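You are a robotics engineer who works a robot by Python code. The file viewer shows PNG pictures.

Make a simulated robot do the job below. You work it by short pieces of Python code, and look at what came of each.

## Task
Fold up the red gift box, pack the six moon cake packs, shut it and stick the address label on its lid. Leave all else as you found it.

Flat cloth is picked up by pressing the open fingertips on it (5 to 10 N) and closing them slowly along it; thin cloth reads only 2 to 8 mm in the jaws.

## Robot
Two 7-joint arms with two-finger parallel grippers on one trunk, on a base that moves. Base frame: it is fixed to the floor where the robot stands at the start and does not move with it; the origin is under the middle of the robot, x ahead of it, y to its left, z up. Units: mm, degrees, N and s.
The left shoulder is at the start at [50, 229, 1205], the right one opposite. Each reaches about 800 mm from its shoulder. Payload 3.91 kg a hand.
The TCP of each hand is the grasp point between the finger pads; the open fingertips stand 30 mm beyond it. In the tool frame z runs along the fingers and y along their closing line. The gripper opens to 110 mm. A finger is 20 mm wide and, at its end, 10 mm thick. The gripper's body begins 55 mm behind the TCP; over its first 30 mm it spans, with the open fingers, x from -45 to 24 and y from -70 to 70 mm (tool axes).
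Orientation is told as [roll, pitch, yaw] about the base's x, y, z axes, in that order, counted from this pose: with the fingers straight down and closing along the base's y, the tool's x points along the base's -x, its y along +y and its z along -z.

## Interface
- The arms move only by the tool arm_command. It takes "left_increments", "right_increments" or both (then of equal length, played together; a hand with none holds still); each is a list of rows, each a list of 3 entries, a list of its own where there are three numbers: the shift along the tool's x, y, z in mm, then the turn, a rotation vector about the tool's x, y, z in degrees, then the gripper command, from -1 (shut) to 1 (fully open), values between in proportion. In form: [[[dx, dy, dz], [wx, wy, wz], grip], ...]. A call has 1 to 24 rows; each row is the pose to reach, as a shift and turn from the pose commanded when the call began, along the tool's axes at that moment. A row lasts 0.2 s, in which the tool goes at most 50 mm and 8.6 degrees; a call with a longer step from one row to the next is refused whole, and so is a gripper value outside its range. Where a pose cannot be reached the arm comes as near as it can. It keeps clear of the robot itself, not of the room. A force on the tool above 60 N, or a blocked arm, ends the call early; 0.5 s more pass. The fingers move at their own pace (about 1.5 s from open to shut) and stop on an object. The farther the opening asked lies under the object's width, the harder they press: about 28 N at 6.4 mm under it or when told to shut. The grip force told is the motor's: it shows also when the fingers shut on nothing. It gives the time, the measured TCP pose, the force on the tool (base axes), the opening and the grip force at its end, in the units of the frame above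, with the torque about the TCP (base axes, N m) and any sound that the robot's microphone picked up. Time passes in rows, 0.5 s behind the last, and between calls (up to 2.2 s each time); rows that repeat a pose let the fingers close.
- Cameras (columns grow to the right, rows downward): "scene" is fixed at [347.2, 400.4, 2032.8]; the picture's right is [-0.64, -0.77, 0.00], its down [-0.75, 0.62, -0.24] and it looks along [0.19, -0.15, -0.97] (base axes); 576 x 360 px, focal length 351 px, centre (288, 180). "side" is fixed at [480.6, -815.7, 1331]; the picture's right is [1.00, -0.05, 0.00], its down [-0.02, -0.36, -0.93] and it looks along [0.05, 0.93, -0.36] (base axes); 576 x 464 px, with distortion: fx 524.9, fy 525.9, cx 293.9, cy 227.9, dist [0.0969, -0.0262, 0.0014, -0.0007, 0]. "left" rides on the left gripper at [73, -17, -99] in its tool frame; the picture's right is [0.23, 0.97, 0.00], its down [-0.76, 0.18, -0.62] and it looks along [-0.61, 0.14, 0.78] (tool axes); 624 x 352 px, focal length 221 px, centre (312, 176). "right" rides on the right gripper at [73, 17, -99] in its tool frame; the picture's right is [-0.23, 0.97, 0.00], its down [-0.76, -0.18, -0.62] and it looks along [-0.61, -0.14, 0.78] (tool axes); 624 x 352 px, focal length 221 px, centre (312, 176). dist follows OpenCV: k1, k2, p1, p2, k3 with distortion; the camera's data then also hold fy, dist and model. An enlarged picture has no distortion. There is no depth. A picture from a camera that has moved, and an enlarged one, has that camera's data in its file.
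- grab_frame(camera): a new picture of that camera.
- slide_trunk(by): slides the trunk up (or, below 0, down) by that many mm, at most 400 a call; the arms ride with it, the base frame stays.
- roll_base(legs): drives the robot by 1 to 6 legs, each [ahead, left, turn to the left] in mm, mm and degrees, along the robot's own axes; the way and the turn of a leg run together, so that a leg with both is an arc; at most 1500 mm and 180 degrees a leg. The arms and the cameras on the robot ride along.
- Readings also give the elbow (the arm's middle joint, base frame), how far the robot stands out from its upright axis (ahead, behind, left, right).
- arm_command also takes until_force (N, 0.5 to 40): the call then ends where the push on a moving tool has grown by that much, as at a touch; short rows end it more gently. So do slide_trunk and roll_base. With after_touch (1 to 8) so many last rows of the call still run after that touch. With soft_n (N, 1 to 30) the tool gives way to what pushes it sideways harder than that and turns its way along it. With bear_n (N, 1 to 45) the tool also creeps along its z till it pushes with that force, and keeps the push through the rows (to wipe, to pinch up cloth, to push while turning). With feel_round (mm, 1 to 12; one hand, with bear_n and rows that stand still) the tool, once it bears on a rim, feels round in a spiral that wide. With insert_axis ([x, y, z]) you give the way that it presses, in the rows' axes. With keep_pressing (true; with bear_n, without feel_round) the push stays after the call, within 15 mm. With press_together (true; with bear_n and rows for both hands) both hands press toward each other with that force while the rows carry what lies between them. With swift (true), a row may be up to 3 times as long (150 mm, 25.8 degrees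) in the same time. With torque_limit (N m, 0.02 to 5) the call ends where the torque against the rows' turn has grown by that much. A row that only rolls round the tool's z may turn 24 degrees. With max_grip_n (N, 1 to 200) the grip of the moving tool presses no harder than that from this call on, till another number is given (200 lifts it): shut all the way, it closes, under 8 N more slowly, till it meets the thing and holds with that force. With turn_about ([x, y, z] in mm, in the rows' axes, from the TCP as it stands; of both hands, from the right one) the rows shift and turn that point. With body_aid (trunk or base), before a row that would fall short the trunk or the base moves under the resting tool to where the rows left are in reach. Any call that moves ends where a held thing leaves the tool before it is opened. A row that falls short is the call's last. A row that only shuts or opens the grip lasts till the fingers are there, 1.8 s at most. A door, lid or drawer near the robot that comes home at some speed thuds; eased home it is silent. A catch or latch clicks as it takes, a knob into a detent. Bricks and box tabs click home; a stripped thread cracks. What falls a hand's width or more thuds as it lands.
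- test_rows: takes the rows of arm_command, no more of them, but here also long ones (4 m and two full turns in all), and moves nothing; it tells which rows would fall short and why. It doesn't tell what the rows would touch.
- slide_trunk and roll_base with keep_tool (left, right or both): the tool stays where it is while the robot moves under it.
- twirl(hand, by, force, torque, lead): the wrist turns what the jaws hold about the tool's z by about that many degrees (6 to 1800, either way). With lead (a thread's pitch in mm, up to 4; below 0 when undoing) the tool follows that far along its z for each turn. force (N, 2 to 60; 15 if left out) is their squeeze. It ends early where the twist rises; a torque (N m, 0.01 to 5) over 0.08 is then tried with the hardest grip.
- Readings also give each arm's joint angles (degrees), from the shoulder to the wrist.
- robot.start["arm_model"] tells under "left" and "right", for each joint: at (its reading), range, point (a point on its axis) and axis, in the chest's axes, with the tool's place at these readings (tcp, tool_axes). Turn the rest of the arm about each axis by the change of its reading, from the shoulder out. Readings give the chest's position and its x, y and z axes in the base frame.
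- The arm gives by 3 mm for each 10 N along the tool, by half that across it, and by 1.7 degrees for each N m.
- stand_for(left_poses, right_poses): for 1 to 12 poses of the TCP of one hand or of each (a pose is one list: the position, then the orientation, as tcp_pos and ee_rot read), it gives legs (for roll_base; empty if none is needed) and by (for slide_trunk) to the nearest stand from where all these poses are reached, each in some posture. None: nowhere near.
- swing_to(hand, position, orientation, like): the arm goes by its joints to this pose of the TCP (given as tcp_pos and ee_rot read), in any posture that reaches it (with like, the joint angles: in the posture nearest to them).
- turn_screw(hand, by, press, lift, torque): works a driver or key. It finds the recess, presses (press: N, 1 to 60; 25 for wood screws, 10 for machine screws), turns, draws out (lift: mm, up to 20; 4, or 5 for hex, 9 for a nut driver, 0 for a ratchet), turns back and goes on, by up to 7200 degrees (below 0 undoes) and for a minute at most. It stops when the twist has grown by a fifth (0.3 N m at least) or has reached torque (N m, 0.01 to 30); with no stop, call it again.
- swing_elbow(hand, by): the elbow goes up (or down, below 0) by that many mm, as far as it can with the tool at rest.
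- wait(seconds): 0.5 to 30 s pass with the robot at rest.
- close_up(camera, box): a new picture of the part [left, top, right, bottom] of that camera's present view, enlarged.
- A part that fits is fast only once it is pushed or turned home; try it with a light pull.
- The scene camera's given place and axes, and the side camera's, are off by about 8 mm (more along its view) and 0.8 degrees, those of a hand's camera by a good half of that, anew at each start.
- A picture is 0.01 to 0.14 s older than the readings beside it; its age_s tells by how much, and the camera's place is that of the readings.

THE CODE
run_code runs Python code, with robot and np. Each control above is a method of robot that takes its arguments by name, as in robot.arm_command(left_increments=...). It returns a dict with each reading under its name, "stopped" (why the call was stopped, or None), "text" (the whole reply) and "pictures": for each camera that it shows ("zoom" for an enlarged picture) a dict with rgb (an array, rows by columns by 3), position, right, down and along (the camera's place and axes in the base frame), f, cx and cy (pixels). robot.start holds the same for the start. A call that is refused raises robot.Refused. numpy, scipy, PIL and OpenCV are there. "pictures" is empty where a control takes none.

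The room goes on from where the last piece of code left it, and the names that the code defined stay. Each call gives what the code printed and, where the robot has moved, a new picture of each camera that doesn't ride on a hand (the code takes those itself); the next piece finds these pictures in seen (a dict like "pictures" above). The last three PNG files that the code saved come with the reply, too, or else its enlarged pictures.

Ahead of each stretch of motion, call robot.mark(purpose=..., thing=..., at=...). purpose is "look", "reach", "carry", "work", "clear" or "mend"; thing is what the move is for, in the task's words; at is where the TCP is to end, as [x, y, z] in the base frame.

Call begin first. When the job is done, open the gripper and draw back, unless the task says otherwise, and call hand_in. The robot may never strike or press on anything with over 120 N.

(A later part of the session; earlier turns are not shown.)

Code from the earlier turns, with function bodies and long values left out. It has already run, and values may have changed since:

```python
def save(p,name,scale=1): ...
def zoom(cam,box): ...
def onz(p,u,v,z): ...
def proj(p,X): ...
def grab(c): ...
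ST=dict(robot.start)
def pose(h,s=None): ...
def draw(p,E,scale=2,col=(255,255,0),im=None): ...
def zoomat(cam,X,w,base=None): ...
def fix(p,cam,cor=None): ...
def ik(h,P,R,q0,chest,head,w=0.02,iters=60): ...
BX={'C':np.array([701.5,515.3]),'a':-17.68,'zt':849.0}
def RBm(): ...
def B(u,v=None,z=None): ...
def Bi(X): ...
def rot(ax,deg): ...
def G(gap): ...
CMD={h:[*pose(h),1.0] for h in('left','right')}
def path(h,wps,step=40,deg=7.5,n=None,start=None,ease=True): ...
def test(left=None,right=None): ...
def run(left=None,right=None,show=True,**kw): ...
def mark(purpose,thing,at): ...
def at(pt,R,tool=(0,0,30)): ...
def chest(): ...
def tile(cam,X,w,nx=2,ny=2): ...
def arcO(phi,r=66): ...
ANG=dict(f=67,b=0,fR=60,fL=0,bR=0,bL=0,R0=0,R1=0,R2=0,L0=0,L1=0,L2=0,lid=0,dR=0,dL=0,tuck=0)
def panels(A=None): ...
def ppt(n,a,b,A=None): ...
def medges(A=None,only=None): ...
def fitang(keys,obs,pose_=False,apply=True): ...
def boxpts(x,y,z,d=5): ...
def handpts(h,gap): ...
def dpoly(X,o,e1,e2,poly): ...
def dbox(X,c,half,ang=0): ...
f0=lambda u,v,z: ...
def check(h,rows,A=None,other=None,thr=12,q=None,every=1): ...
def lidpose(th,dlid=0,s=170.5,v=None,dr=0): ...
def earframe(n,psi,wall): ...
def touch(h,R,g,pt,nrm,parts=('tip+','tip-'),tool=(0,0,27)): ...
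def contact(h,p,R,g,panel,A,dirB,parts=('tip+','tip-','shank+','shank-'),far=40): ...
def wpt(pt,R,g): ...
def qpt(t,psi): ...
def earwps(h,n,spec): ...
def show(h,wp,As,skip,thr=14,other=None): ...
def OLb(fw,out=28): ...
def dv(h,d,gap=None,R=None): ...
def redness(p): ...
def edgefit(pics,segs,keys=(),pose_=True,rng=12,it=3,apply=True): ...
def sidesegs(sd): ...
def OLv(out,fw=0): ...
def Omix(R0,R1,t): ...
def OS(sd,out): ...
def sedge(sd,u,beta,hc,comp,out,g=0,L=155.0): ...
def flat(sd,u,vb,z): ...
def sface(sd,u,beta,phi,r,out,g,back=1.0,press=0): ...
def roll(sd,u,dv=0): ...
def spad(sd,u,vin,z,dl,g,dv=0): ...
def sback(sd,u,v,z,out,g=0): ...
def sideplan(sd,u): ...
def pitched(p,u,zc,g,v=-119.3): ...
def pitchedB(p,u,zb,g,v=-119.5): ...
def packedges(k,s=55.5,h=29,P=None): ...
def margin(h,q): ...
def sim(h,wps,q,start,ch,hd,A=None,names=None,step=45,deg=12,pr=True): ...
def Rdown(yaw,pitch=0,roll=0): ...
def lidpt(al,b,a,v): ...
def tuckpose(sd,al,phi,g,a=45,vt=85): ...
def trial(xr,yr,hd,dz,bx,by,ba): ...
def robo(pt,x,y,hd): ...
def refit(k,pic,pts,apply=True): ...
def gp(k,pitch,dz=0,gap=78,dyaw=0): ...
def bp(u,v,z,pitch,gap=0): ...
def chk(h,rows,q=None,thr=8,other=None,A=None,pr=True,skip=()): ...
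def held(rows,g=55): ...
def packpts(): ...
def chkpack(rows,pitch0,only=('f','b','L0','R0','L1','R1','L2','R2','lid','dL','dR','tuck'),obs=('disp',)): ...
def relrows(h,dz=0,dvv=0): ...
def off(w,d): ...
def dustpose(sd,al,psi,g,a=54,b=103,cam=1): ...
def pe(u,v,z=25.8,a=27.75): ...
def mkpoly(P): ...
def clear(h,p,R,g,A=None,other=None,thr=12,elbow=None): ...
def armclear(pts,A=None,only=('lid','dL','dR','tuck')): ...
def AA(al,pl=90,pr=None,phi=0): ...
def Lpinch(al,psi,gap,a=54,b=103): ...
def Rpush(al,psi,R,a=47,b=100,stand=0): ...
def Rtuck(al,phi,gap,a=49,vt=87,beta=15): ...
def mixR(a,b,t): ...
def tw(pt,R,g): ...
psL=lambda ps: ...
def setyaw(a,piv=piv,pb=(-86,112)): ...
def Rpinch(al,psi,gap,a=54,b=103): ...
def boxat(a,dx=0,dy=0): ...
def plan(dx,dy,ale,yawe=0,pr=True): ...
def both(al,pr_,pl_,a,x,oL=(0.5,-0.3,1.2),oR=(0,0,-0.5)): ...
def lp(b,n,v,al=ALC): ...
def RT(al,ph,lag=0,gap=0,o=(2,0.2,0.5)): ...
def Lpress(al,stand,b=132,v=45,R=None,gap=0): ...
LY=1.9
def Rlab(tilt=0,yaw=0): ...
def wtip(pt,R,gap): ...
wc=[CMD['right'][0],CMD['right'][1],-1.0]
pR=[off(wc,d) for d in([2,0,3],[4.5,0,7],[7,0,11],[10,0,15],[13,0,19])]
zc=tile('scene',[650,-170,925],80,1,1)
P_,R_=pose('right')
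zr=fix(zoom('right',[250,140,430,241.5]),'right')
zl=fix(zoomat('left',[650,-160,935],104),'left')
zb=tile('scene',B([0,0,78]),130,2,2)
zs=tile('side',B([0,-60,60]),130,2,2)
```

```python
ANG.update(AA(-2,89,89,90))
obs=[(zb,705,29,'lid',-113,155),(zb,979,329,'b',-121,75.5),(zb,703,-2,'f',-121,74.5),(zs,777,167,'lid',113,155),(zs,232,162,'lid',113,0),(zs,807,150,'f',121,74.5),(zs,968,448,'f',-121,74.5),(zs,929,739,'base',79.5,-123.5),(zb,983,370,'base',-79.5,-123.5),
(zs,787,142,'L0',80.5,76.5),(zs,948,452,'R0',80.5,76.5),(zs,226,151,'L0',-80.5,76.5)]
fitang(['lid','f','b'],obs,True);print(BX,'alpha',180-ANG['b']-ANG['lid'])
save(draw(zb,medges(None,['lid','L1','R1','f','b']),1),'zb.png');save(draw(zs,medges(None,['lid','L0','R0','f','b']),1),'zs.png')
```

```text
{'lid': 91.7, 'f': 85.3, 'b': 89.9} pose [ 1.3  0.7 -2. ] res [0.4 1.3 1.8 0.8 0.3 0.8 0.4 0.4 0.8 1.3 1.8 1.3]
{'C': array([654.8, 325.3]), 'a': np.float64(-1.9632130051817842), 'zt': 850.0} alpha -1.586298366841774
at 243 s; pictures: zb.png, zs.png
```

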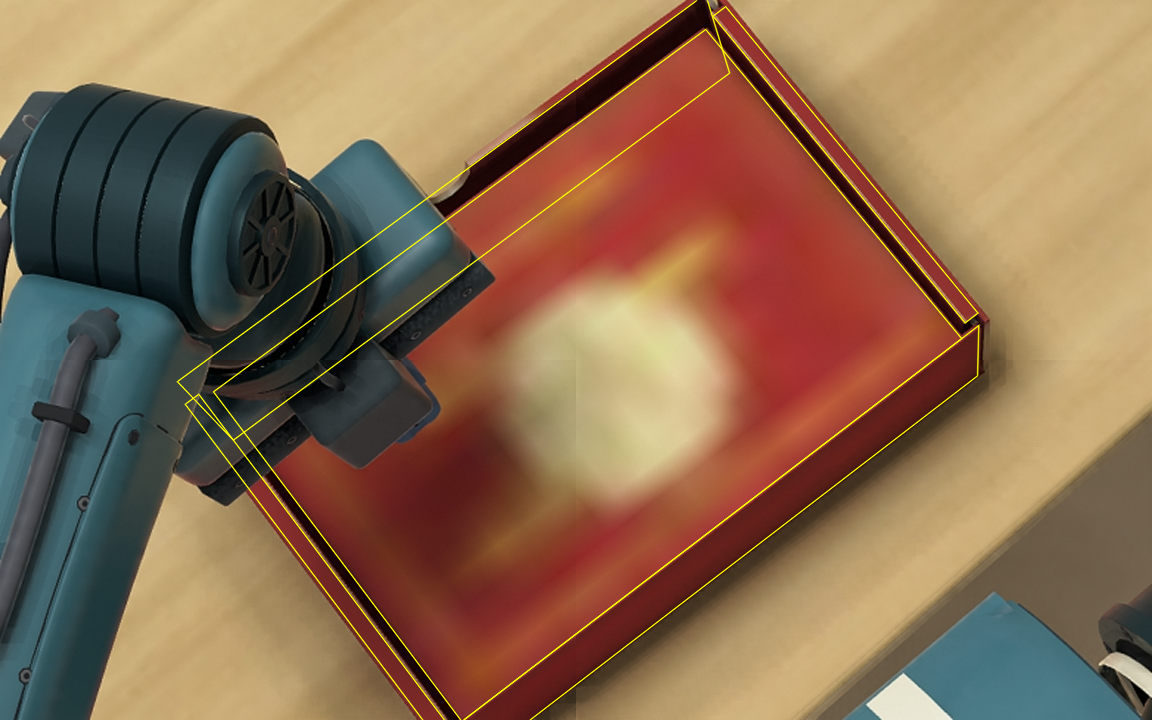

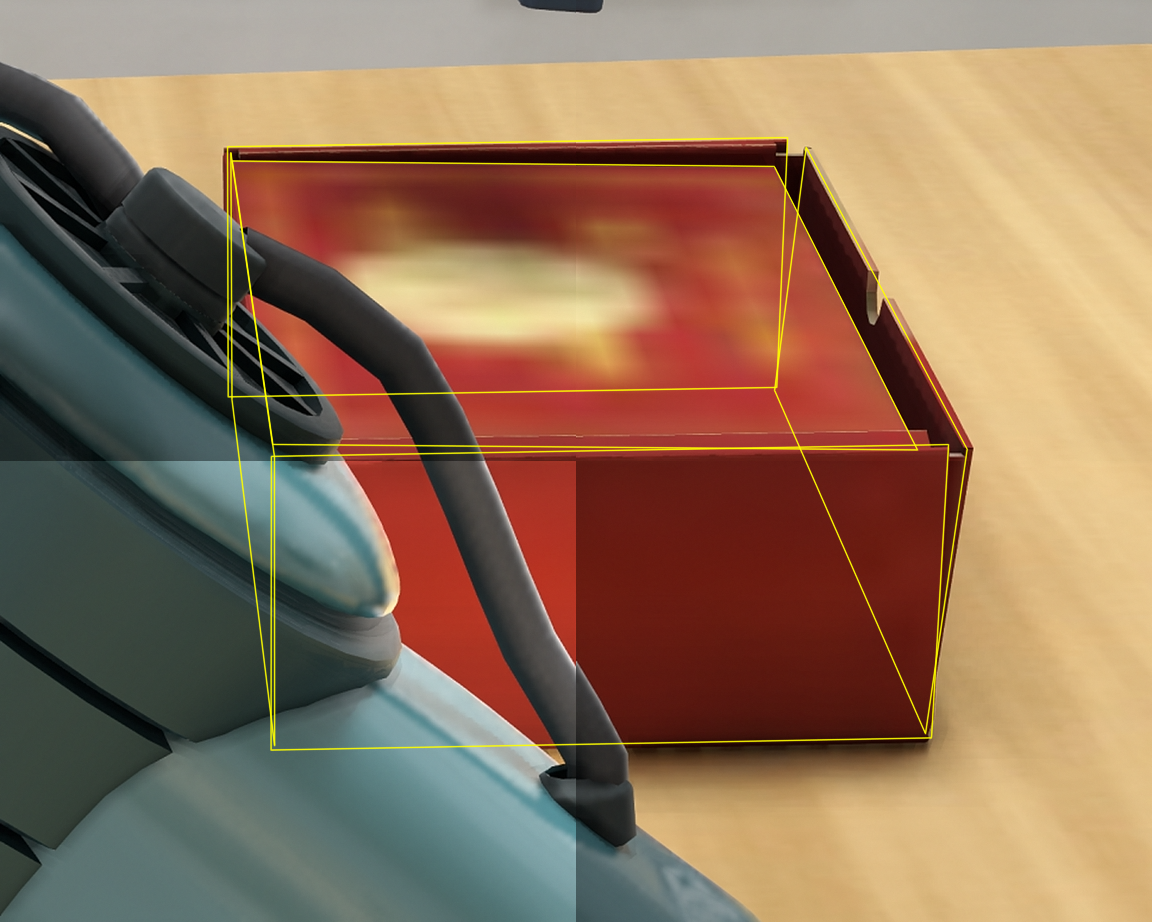

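```python
Rh=Rlab(0,BX['a'])
Wh=[at([38,-9,172],Rh),Rh,-1.0]
W=[wtip([712,-165,990],Rlab(0,LY),0),wtip([716,-110,1022],Rlab(0,LY),0),wtip([706,120,1026],Rlab(0,0),0),Wh]
cR=path('right',W,step=32)
Ww=tw([-45,62,128],Rdown(BX['a'],8,-8),0)
lp_=path('left',[Ww],step=10)
tL=[CMD['left']]*(len(cR)-len(lp_))+lp_
chk('right',cR,other=tL,thr=25);chk('left',tL,other=cR,thr=25)
if test(left=tL,right=cR):
    mark('carry','address label',Wh[0])
    r=run(left=tL,right=cR)
    pl=fix(grab('left'),'left');save(pl,'l.png',2)
    zs=tile('side',B([0,-30,110]),130,2,2);save(zs,'zs.png')
    pr=fix(grab('right'),'right');save(pr,'r.png',2)
```

```text
r 18 rows e0 arm (66, 'fore', 'disp', 10) lim (27, 6, 0) q [59, 23, -90, 103, 7, 8, -38] elb [-10, -524, 207] []
l 18 rows e0 arm (225, 'fore', 'dL', 16) lim (11, 4, 16) q [87, 76, -90, 133, 98, -86, -126] elb [-204, 325, 354] []
test(18): every row is in reach
t 247.5 stopped: None
  left tcpB [-42.9  67.4 157.7] err [-2.   1.4  0.3] dR0.3 F_B [-0.5  0.8 -0.1] T [-0.03, 0.01, 0.04] gap 0.2 21.7 q [86, 77, -89, 134, 99, -87, -126]
  right tcpB [ 37.8 -37.6 171.5] err [-0.2  1.4 -0.5] dR0.3 F_B [-0.8 -0.1  0.3] T [-0.0, 0.02, 0.03] gap 0.5 7.5 q [59, 22, -89, 103, 6, 7, -37]
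  > left joints allow a turn about the tool's z of: [40.0, -300.0]
  > right joints allow a turn about the tool's z of: [270.0, -200.0]
at 247 s; pictures: scene, side, l.png, zs.png, r.png
```

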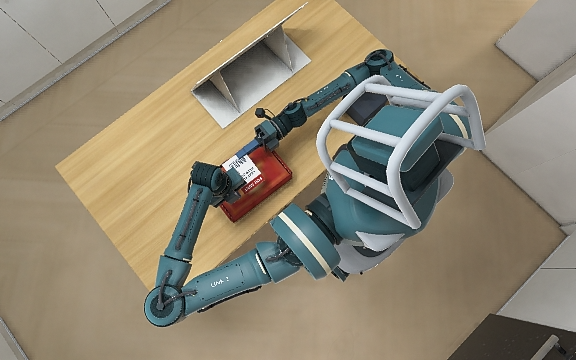

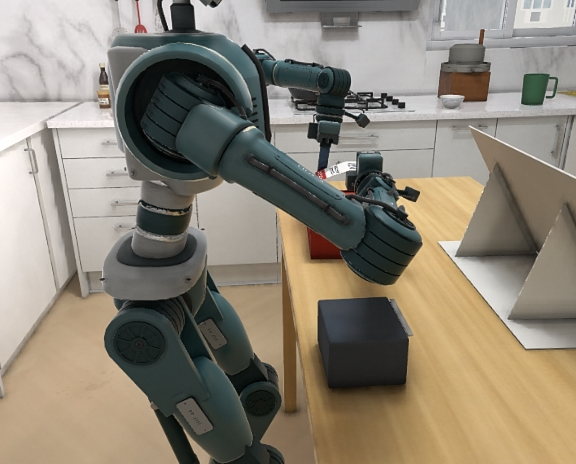

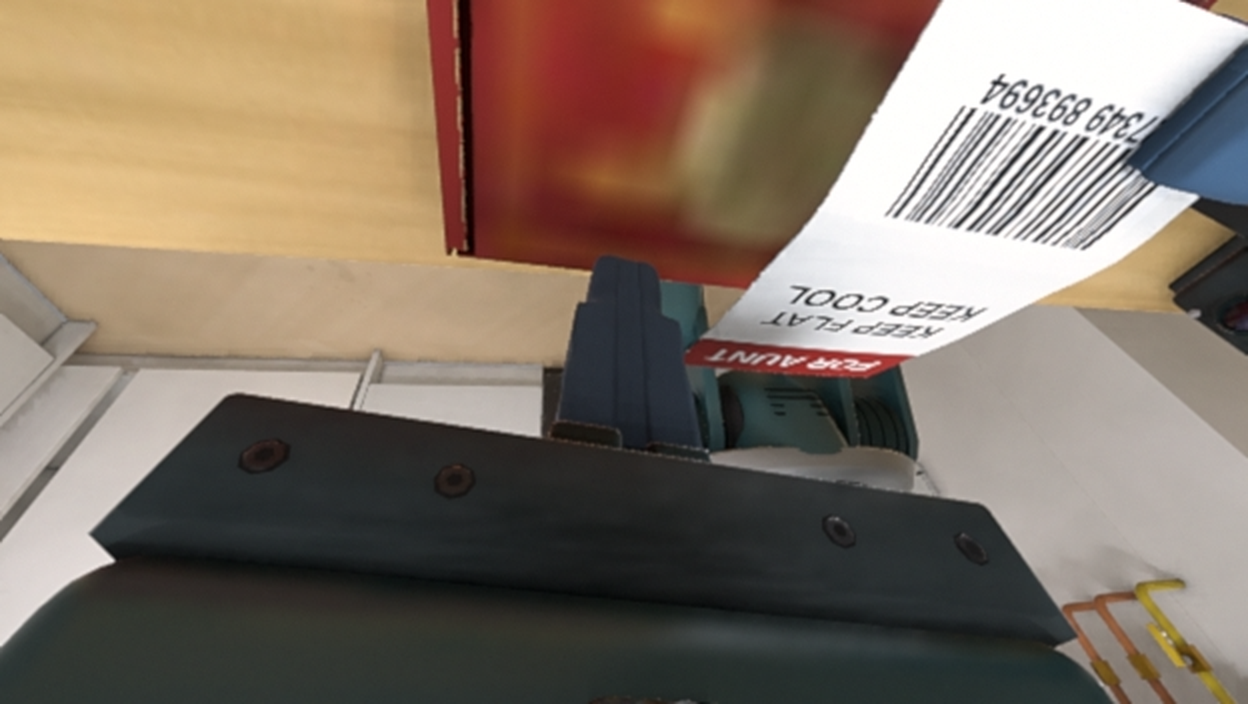

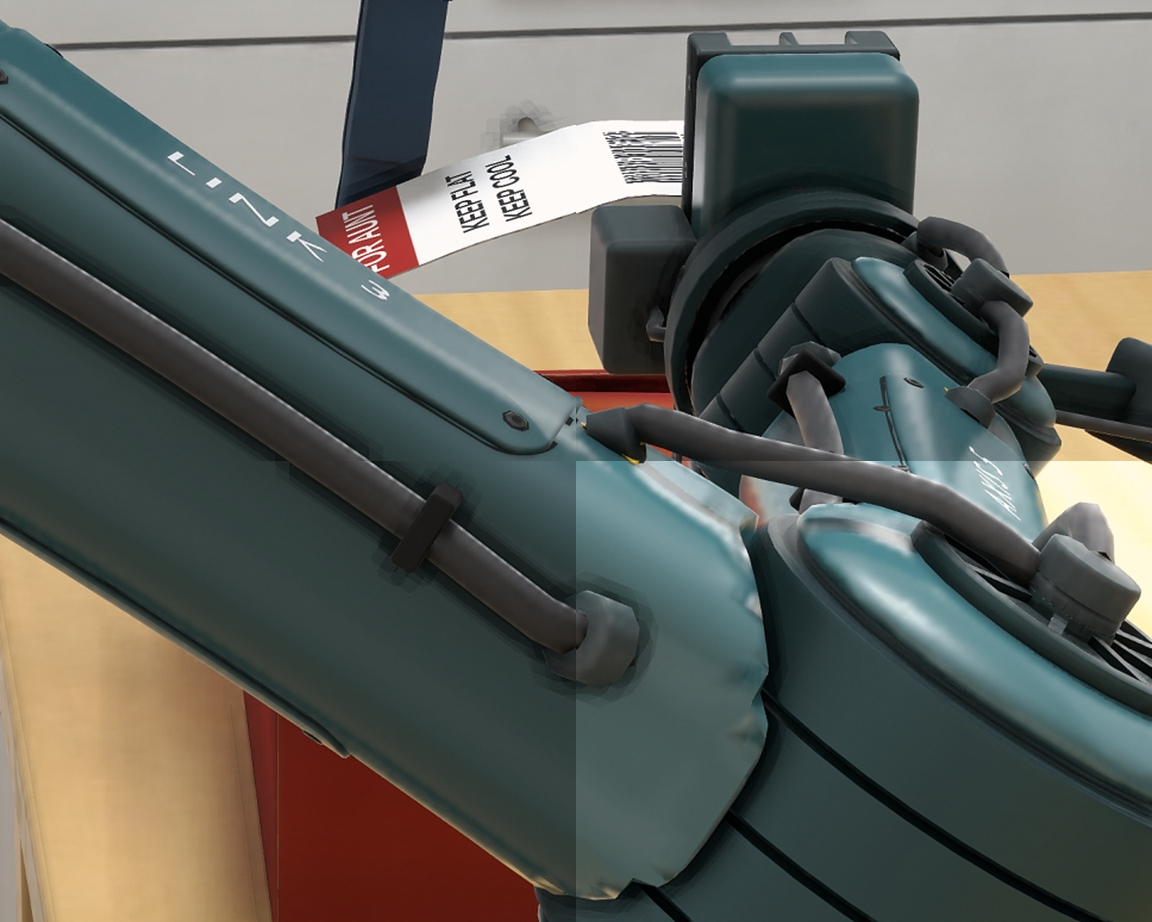

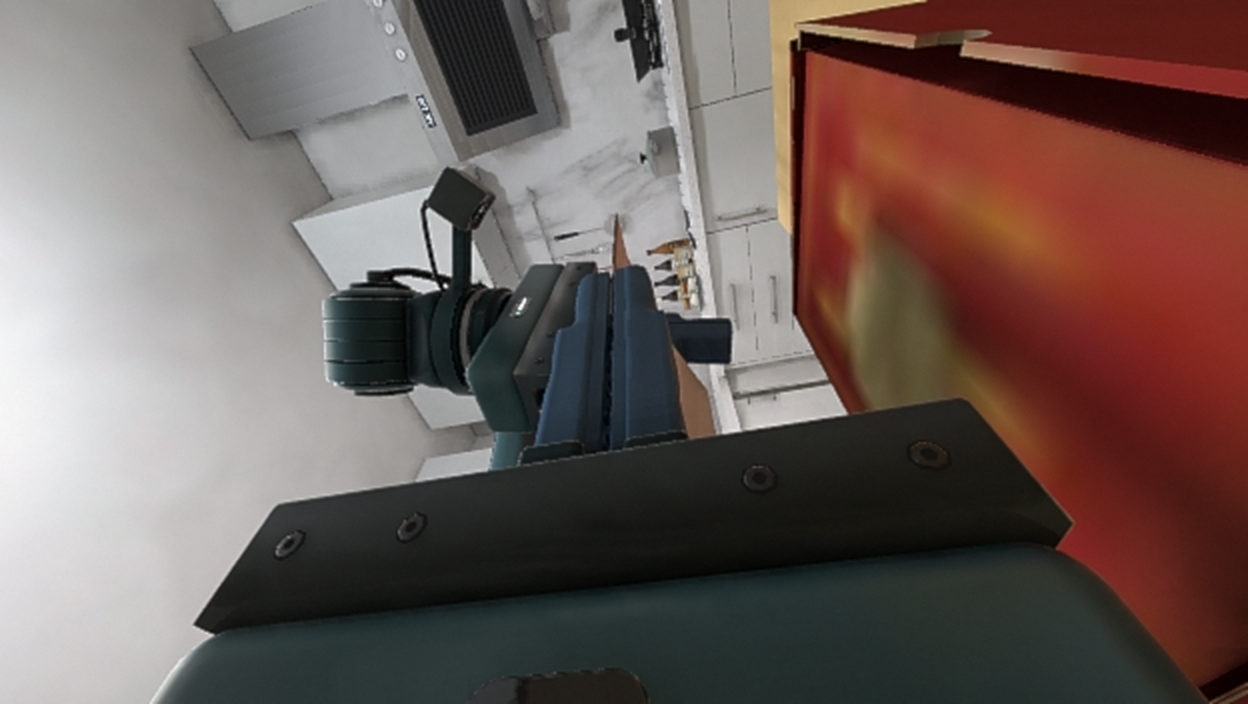

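```python
def RL(u,v,z,rho,gap=0):
    R=rot(RBm()[:,1],-rho)@Rh;return [at([u,v,z],R),R,G(gap)]
VT=-44.5
tR=path('right',[RL(34,VT+4,150,8),RL(33.5,VT,134,14)],step=20,ease=False)+[RL(34,VT,125,16),RL(37,VT,116,16),RL(39.3,VT,108,16),RL(40.4,VT,104,16)]
Rp=Rdown(BX['a'],2)
def LP(u,z,gap=30,v=-35,o=(2,-1.4,0)): return off(tw([u,v,z],Rp,gap),o)
tR+=[tR[-1]]*2
lp_=path('left',[tw([-44,20,126],mixR(CMD['left'][1],Rp,.6),20),LP(-42,112,v=-28),LP(-42,92)],n=7)
tL=[CMD['left']]*(len(tR)-len(lp_))+lp_
chk('right',tR,other=tL,thr=12);chk('left',tL,other=tR,thr=12)
for a_,b_ in zip(tL,tR): print(np.round(Bi(a_[0]+a_[1]@[0,0,30])),round(a_[2],2),np.round(Bi(b_[0]+b_[1]@[0,0,30])))
test(left=tL,right=tR)
```

```text
r 9 rows e0 arm (18, 'fore', 'disp', 6) lim (39, 4, 0) q [48, 27, -87, 98, -5, 17, -52] elb [-46, -545, 169] [((3.8, 6), ('shank+', 'R1')), ((3.9, 6), ('shank+', 'R2')), ((4.0, 6), ('shank+', 'R0')), ((4.6, 2), ('body', 'R0')), ((4.6, 2), ('body', 'R1')), ((7.1, 3), ('body', 'fR'))]
l 9 rows e0 arm (193, 'fore', 'lid', 8) lim (6, 4, 4) q [83, 51, -94, 137, 82, -87, -96] elb [-82, 259, 332] []
[-45.  62. 128.] -1.0 [ 36. -26. 164.]
[-45.  62. 128.] -1.0 [ 34. -40. 152.]
[-45.  45. 127.] -0.85 [ 34. -44. 134.]
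[-44.  27. 126.] -0.7 [ 34. -45. 125.]
[-43.   9. 125.] -0.6 [ 37. -45. 116.]
[-42.  -8. 121.] -0.55 [ 39. -44. 108.]
[-40. -25. 115.] -0.48 [ 40. -45. 104.]
[-40. -35. 100.] -0.45 [ 40. -45. 104.]
[-40. -36.  92.] -0.45 [ 40. -45. 104.]
test(9): every row is in reach
at 247 s; pictures: scene, side
```

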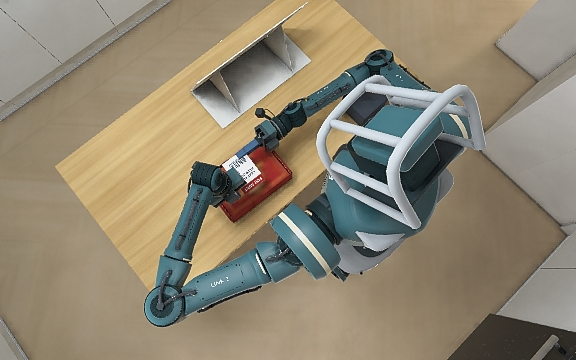

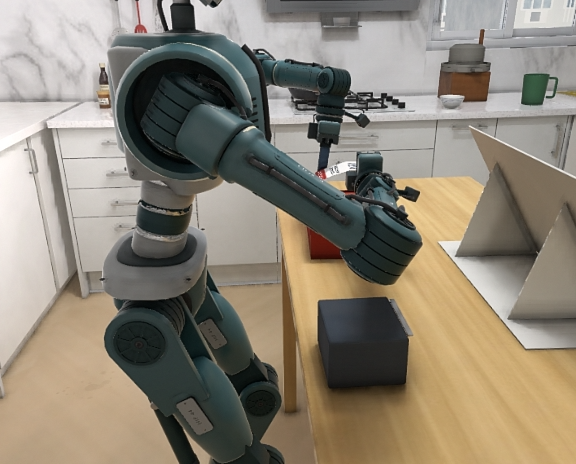

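```python
print(ST['right_elbow'])
z=tile('side',[640,-200,990],170,2,2);save(z,'z.png')
q,e,er,pts=ik('right',*CMD['right'][:2],np.array(ST['right_joint angles']),*chest());print(pts[3],pts[5],proj(z,[pts[3],pts[5]]))
for dz in(60,70,80): print(dz,proj(z,[pts[3]-[0,0,dz]]))
q,e,er,pts=ik('right',*tR[-1][:2],q,*chest());print(pts[3],pts[5])
```

```text
[628.3, -199.3, 1055.0]
[ 627.1 -198.1 1055.6] [ 684.9   95.1 1022.1] [[ 531.   111.7]
 [ 508.8 -202.1]]
60 [[515.8 391. ]]
70 [[513.4 435.9]]
80 [[511.  480.3]]
[ 590.1 -218.2 1018.1] [686.1  59.5 954. ]
at 247 s; pictures: z.png
```

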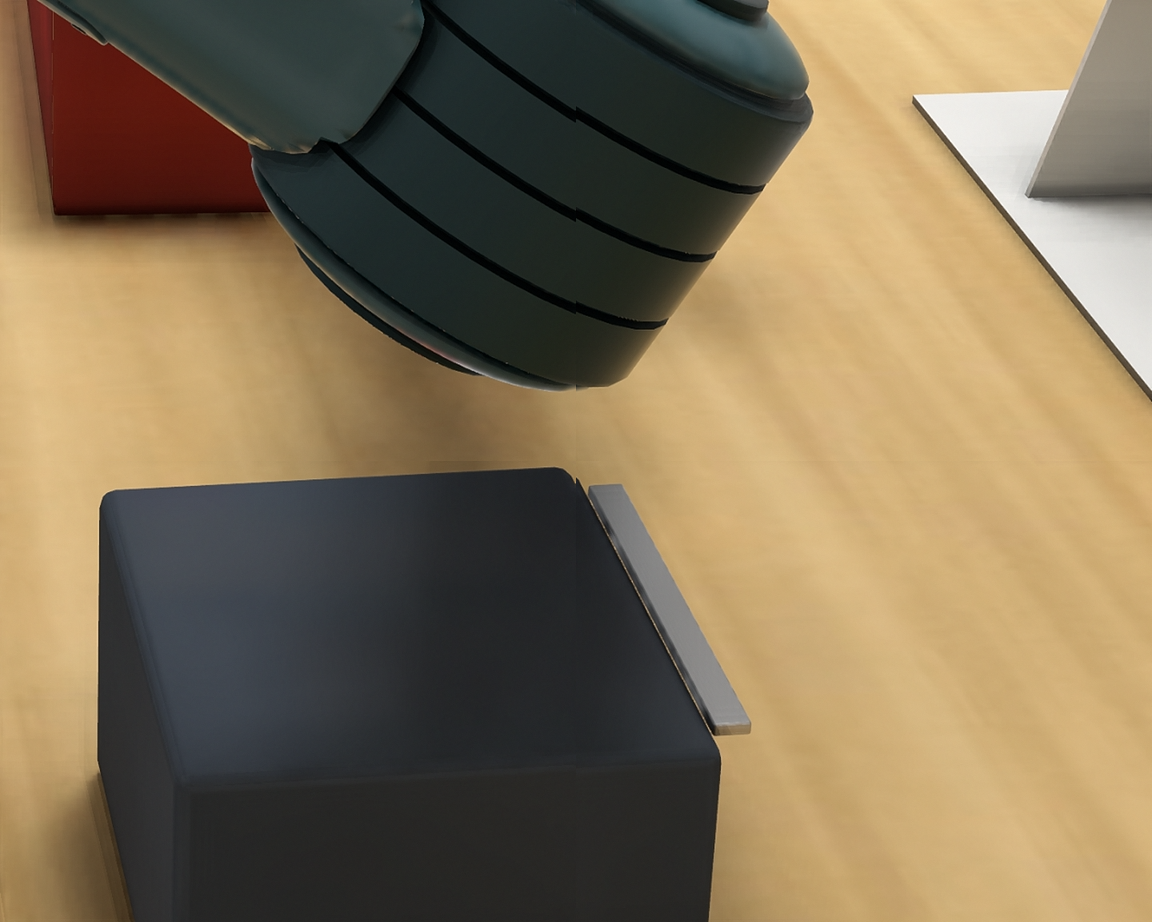

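```python
mark('carry','address label',tR[-1][0])
r=run(left=tL,right=tR);print(ST['right_elbow'])
def labedges(u0=-59.5,vc=-35.5,L=115):
    zf=lambda u:77.9-(u+79.6)*0.028
    c=[B([u,v,zf(u)]) for u,v in((u0,vc-38),(u0+L,vc-38),(u0+L,vc+38),(u0,vc+38))];return [(c[i],c[(i+1)%4]) for i in range(4)]
pl=fix(grab('left'),'left');save(draw(pl,labedges()+medges(None,['lid']),2),'l.png')
pr=fix(grab('right'),'right');save(pr,'r.png',2)
zb=tile('scene',B([0,-20,78]),110,2,2);save(draw(zb,labedges(),1),'zb.png')
```

```text
t 249.9 stopped: None
  left tcpB [-40.2 -36.8 120.8] err [-1.3 -0.5 -1.2] dR0.2 F_B [ 0.5  0.8 -0.5] T [0.02, 0.02, 0.01] gap 30.3 0.0 q [82, 50, -94, 137, 82, -87, -96]
  right tcpB [ 39.1 -73.4 102.1] err [-1.3  1.2 -1.9] dR0.2 F_B [-0.7  0.5  0.4] T [0.01, 0.0, 0.01] gap 0.5 7.0 q [48, 26, -86, 98, -6, 17, -52]
  > left joints allow a turn about the tool's z of: [70.0, -270.0]
  > right joints allow a turn about the tool's z of: [280.0, -170.0]
[588.8, -218.1, 1016.9]
at 250 s; pictures: scene, side, l.png, r.png, zb.png
```

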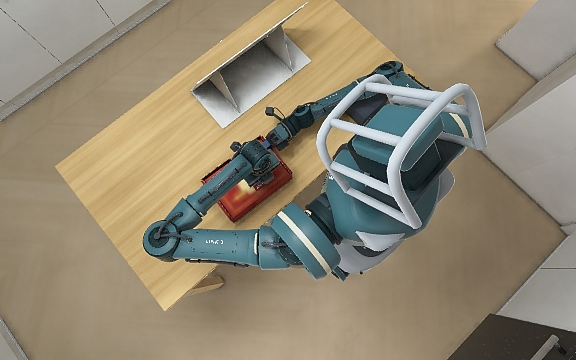

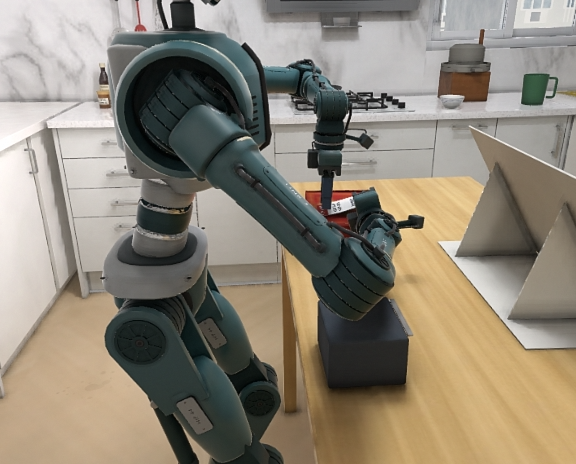

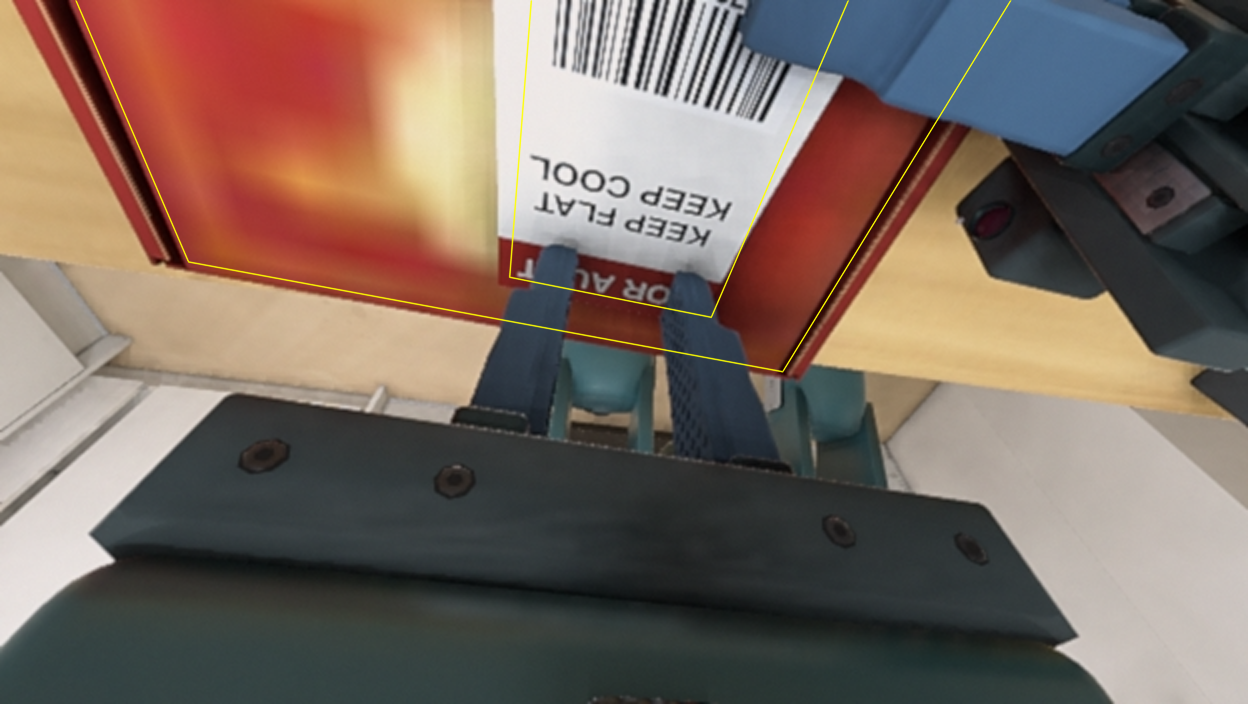

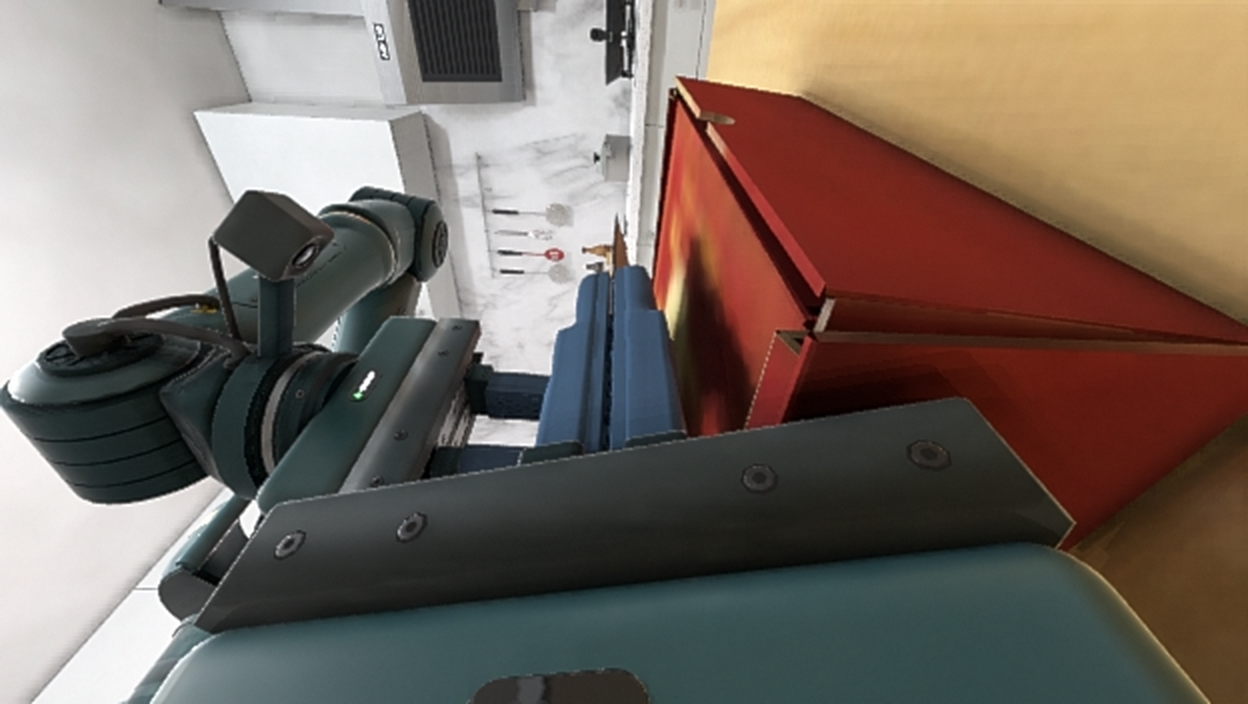

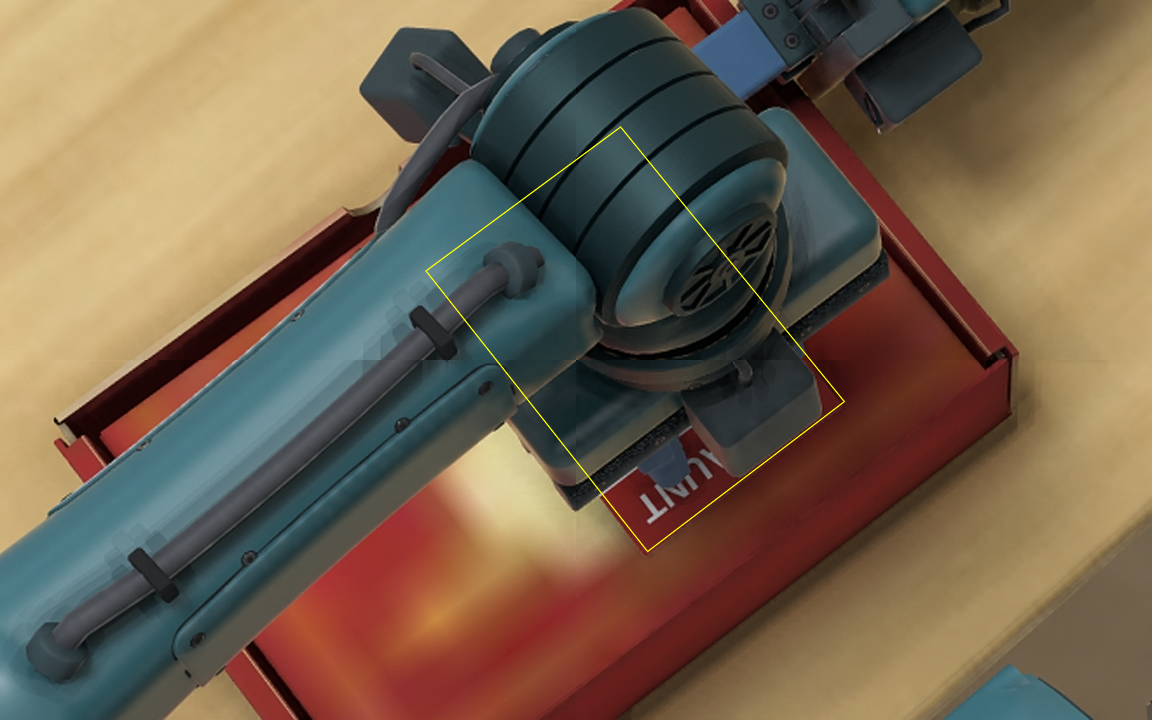

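```python
oLc=(1.3,1.5,1.0)
tL=[LP(-42,z,o=oLc) for z in(86,82,79,77,75.5,74,72.5)]
mark('work','address label',tL[-1][0])
r=run(left=tL,until_force=8)
pl=fix(grab('left'),'left');save(draw(pl,labedges()+medges(None,['lid']),2),'l.png')
zs=tile('side',B([0,-30,90]),96,1,1);save(zs,'zs.png',2)
```

```text
t 252.1 stopped: stopped in row 7 (left hand): the force on the tool changed by as much as was asked; the commanded pose now lies on the row's line, as far along as the tool got
  left tcpB [-41.5 -32.7 107.2] err [-1.8  0.8  3.7] dR0.1 F_B [0.8 0.  0.1] T [-0.02, -0.0, 0.01] gap 30.3 0.1 q [81, 51, -95, 136, 79, -86, -96]
  right tcpB [ 39.  -73.4 102.1] err [-1.4  1.2 -1.9] dR0.2 F_B [-1.1  0.6 -0.1] T [-0.01, 0.01, -0.05] gap 0.5 7.1 q [48, 26, -86, 98, -6, 17, -52]
  > left joints allow a turn about the tool's z of: [70.0, -270.0]
  > stopped in row 7 (left hand): the force on the tool changed by as much as was asked; the commanded pose now lies on the row's line, as far along as the tool got
at 252 s; pictures: scene, side, l.png, zs.png
```

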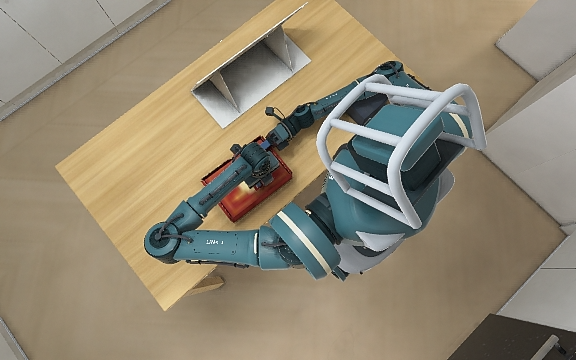

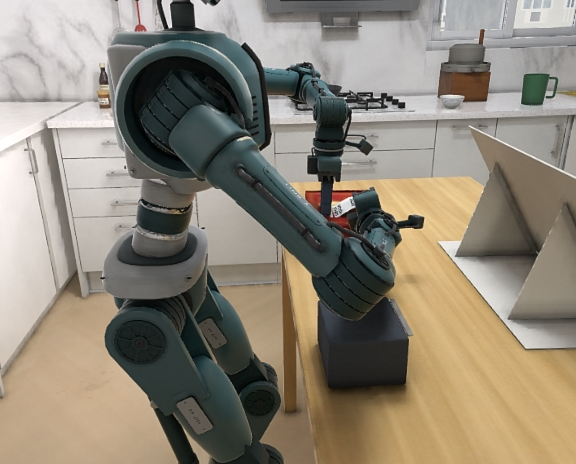

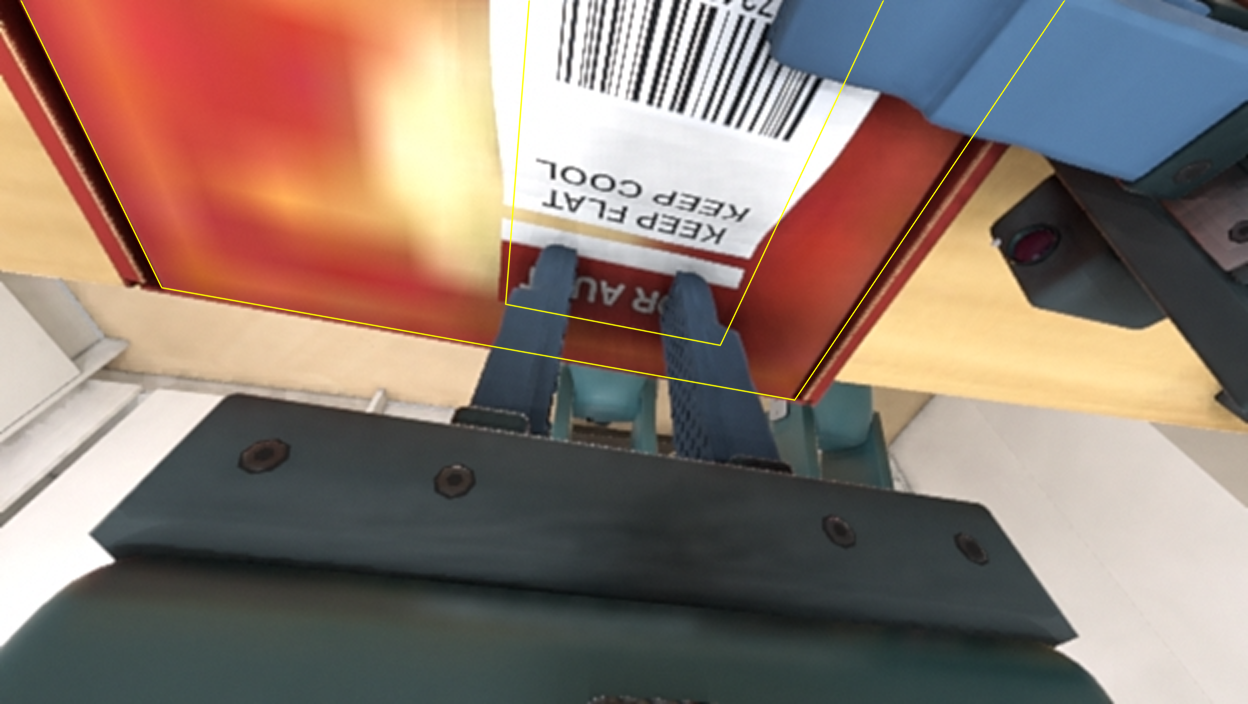

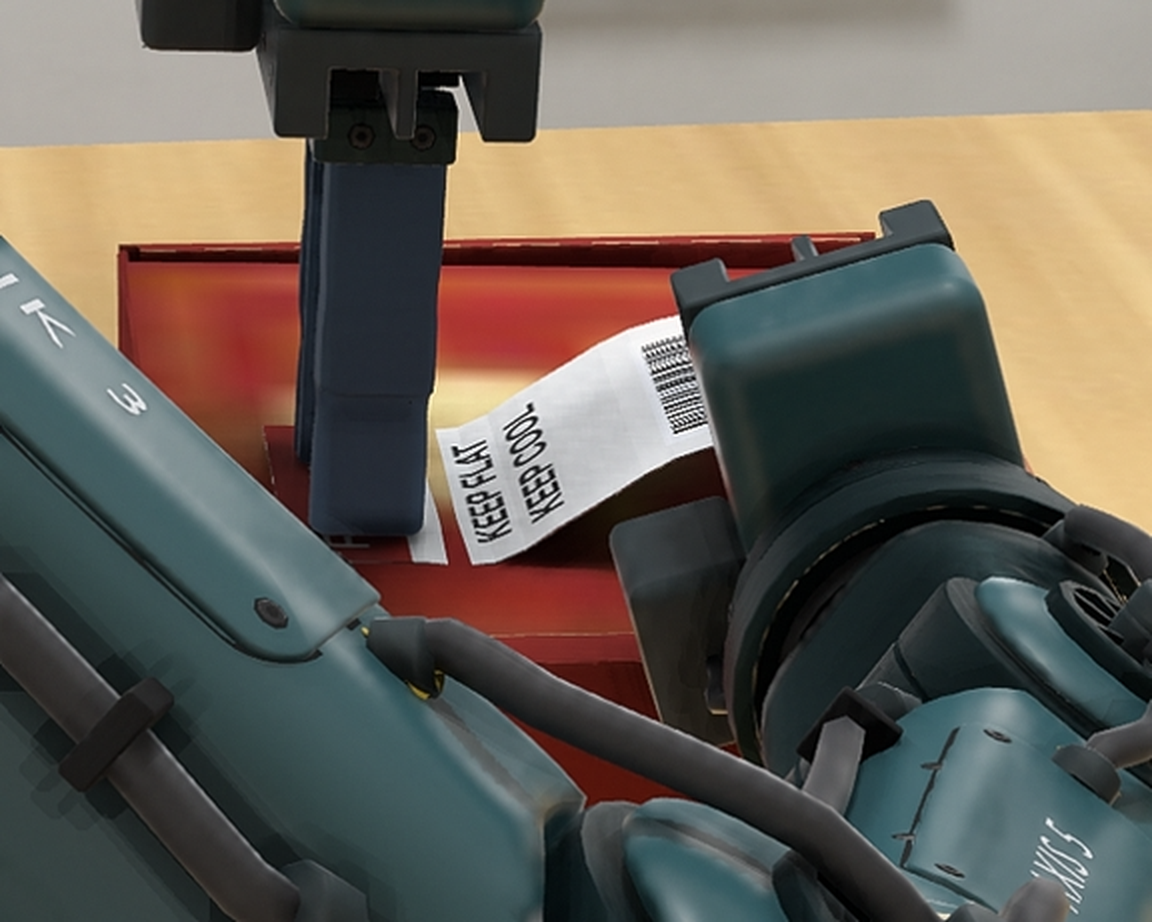

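```python
wl=dv('left',[0,0,-2.0])
Pr,Rr,_=CMD['right']
w1=[Pr+[0,0,2],Rr,G(7)]
tR=[w1,[Pr+[0,0,4],Rr,G(8)],dv('right',[0,-12,5],8),dv('right',[0,-30,6],8),dv('right',[0,-50,14],14)]
Wpk=wtip([705,190,1015],Rlab(10,0),70)
tR+=path('right',[Wpk],step=30,start=tR[-1])
tL=[wl]*len(tR)
chk('right',tR,other=wl,thr=10)
if test(left=tL,right=tR):
    mark('clear','address label',Wpk[0])
    r=run(left=tL,right=tR)
    pl=fix(grab('left'),'left');save(draw(pl,labedges()+medges(None,['lid']),2),'l.png')
    pr=fix(grab('right'),'right');save(pr,'r.png',2)
    zs=tile('side',B([0,-30,90]),96,1,1);save(zs,'zs.png',2)
```

```text
r 9 rows e0 arm (19, 'fore', 'disp', 0) lim (31, 4, 8) q [76, 43, -103, 113, 2, 17, -25] elb [-27, -622, 296] [((2.4, 0), ('shank+', 'R1')), ((2.6, 0), ('shank+', 'R2')), ((2.7, 0), ('shank+', 'R0')), ((4.6, 0), ('body', 'R0')), ((4.7, 0), ('body', 'R1')), ((6.2, 0), ('shank+', 'fR'))]
test(9): every row is in reach
t 254.3 stopped: None
  left tcpB [-41.4 -32.6 107.2] err [0.1 0.1 2. ] dR0.1 F_B [-1.6 -1.   5.6] T [0.02, 0.0, 0.02] gap 30.1 0.2 q [81, 51, -95, 136, 79, -86, -96]
  right tcpB [  54.9 -163.9  170.2] err [-0.9 -0.9 -0. ] dR0.3 F_B [0.7 0.  0.1] T [0.04, -0.01, 0.0] gap 69.3 0.2 q [75, 44, -103, 113, 1, 17, -24]
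  > left joints allow a turn about the tool's z of: [70.0, -270.0]
  > right joints allow a turn about the tool's z of: [250.0, -200.0]
at 254 s; pictures: scene, side, l.png, r.png, zs.png
```

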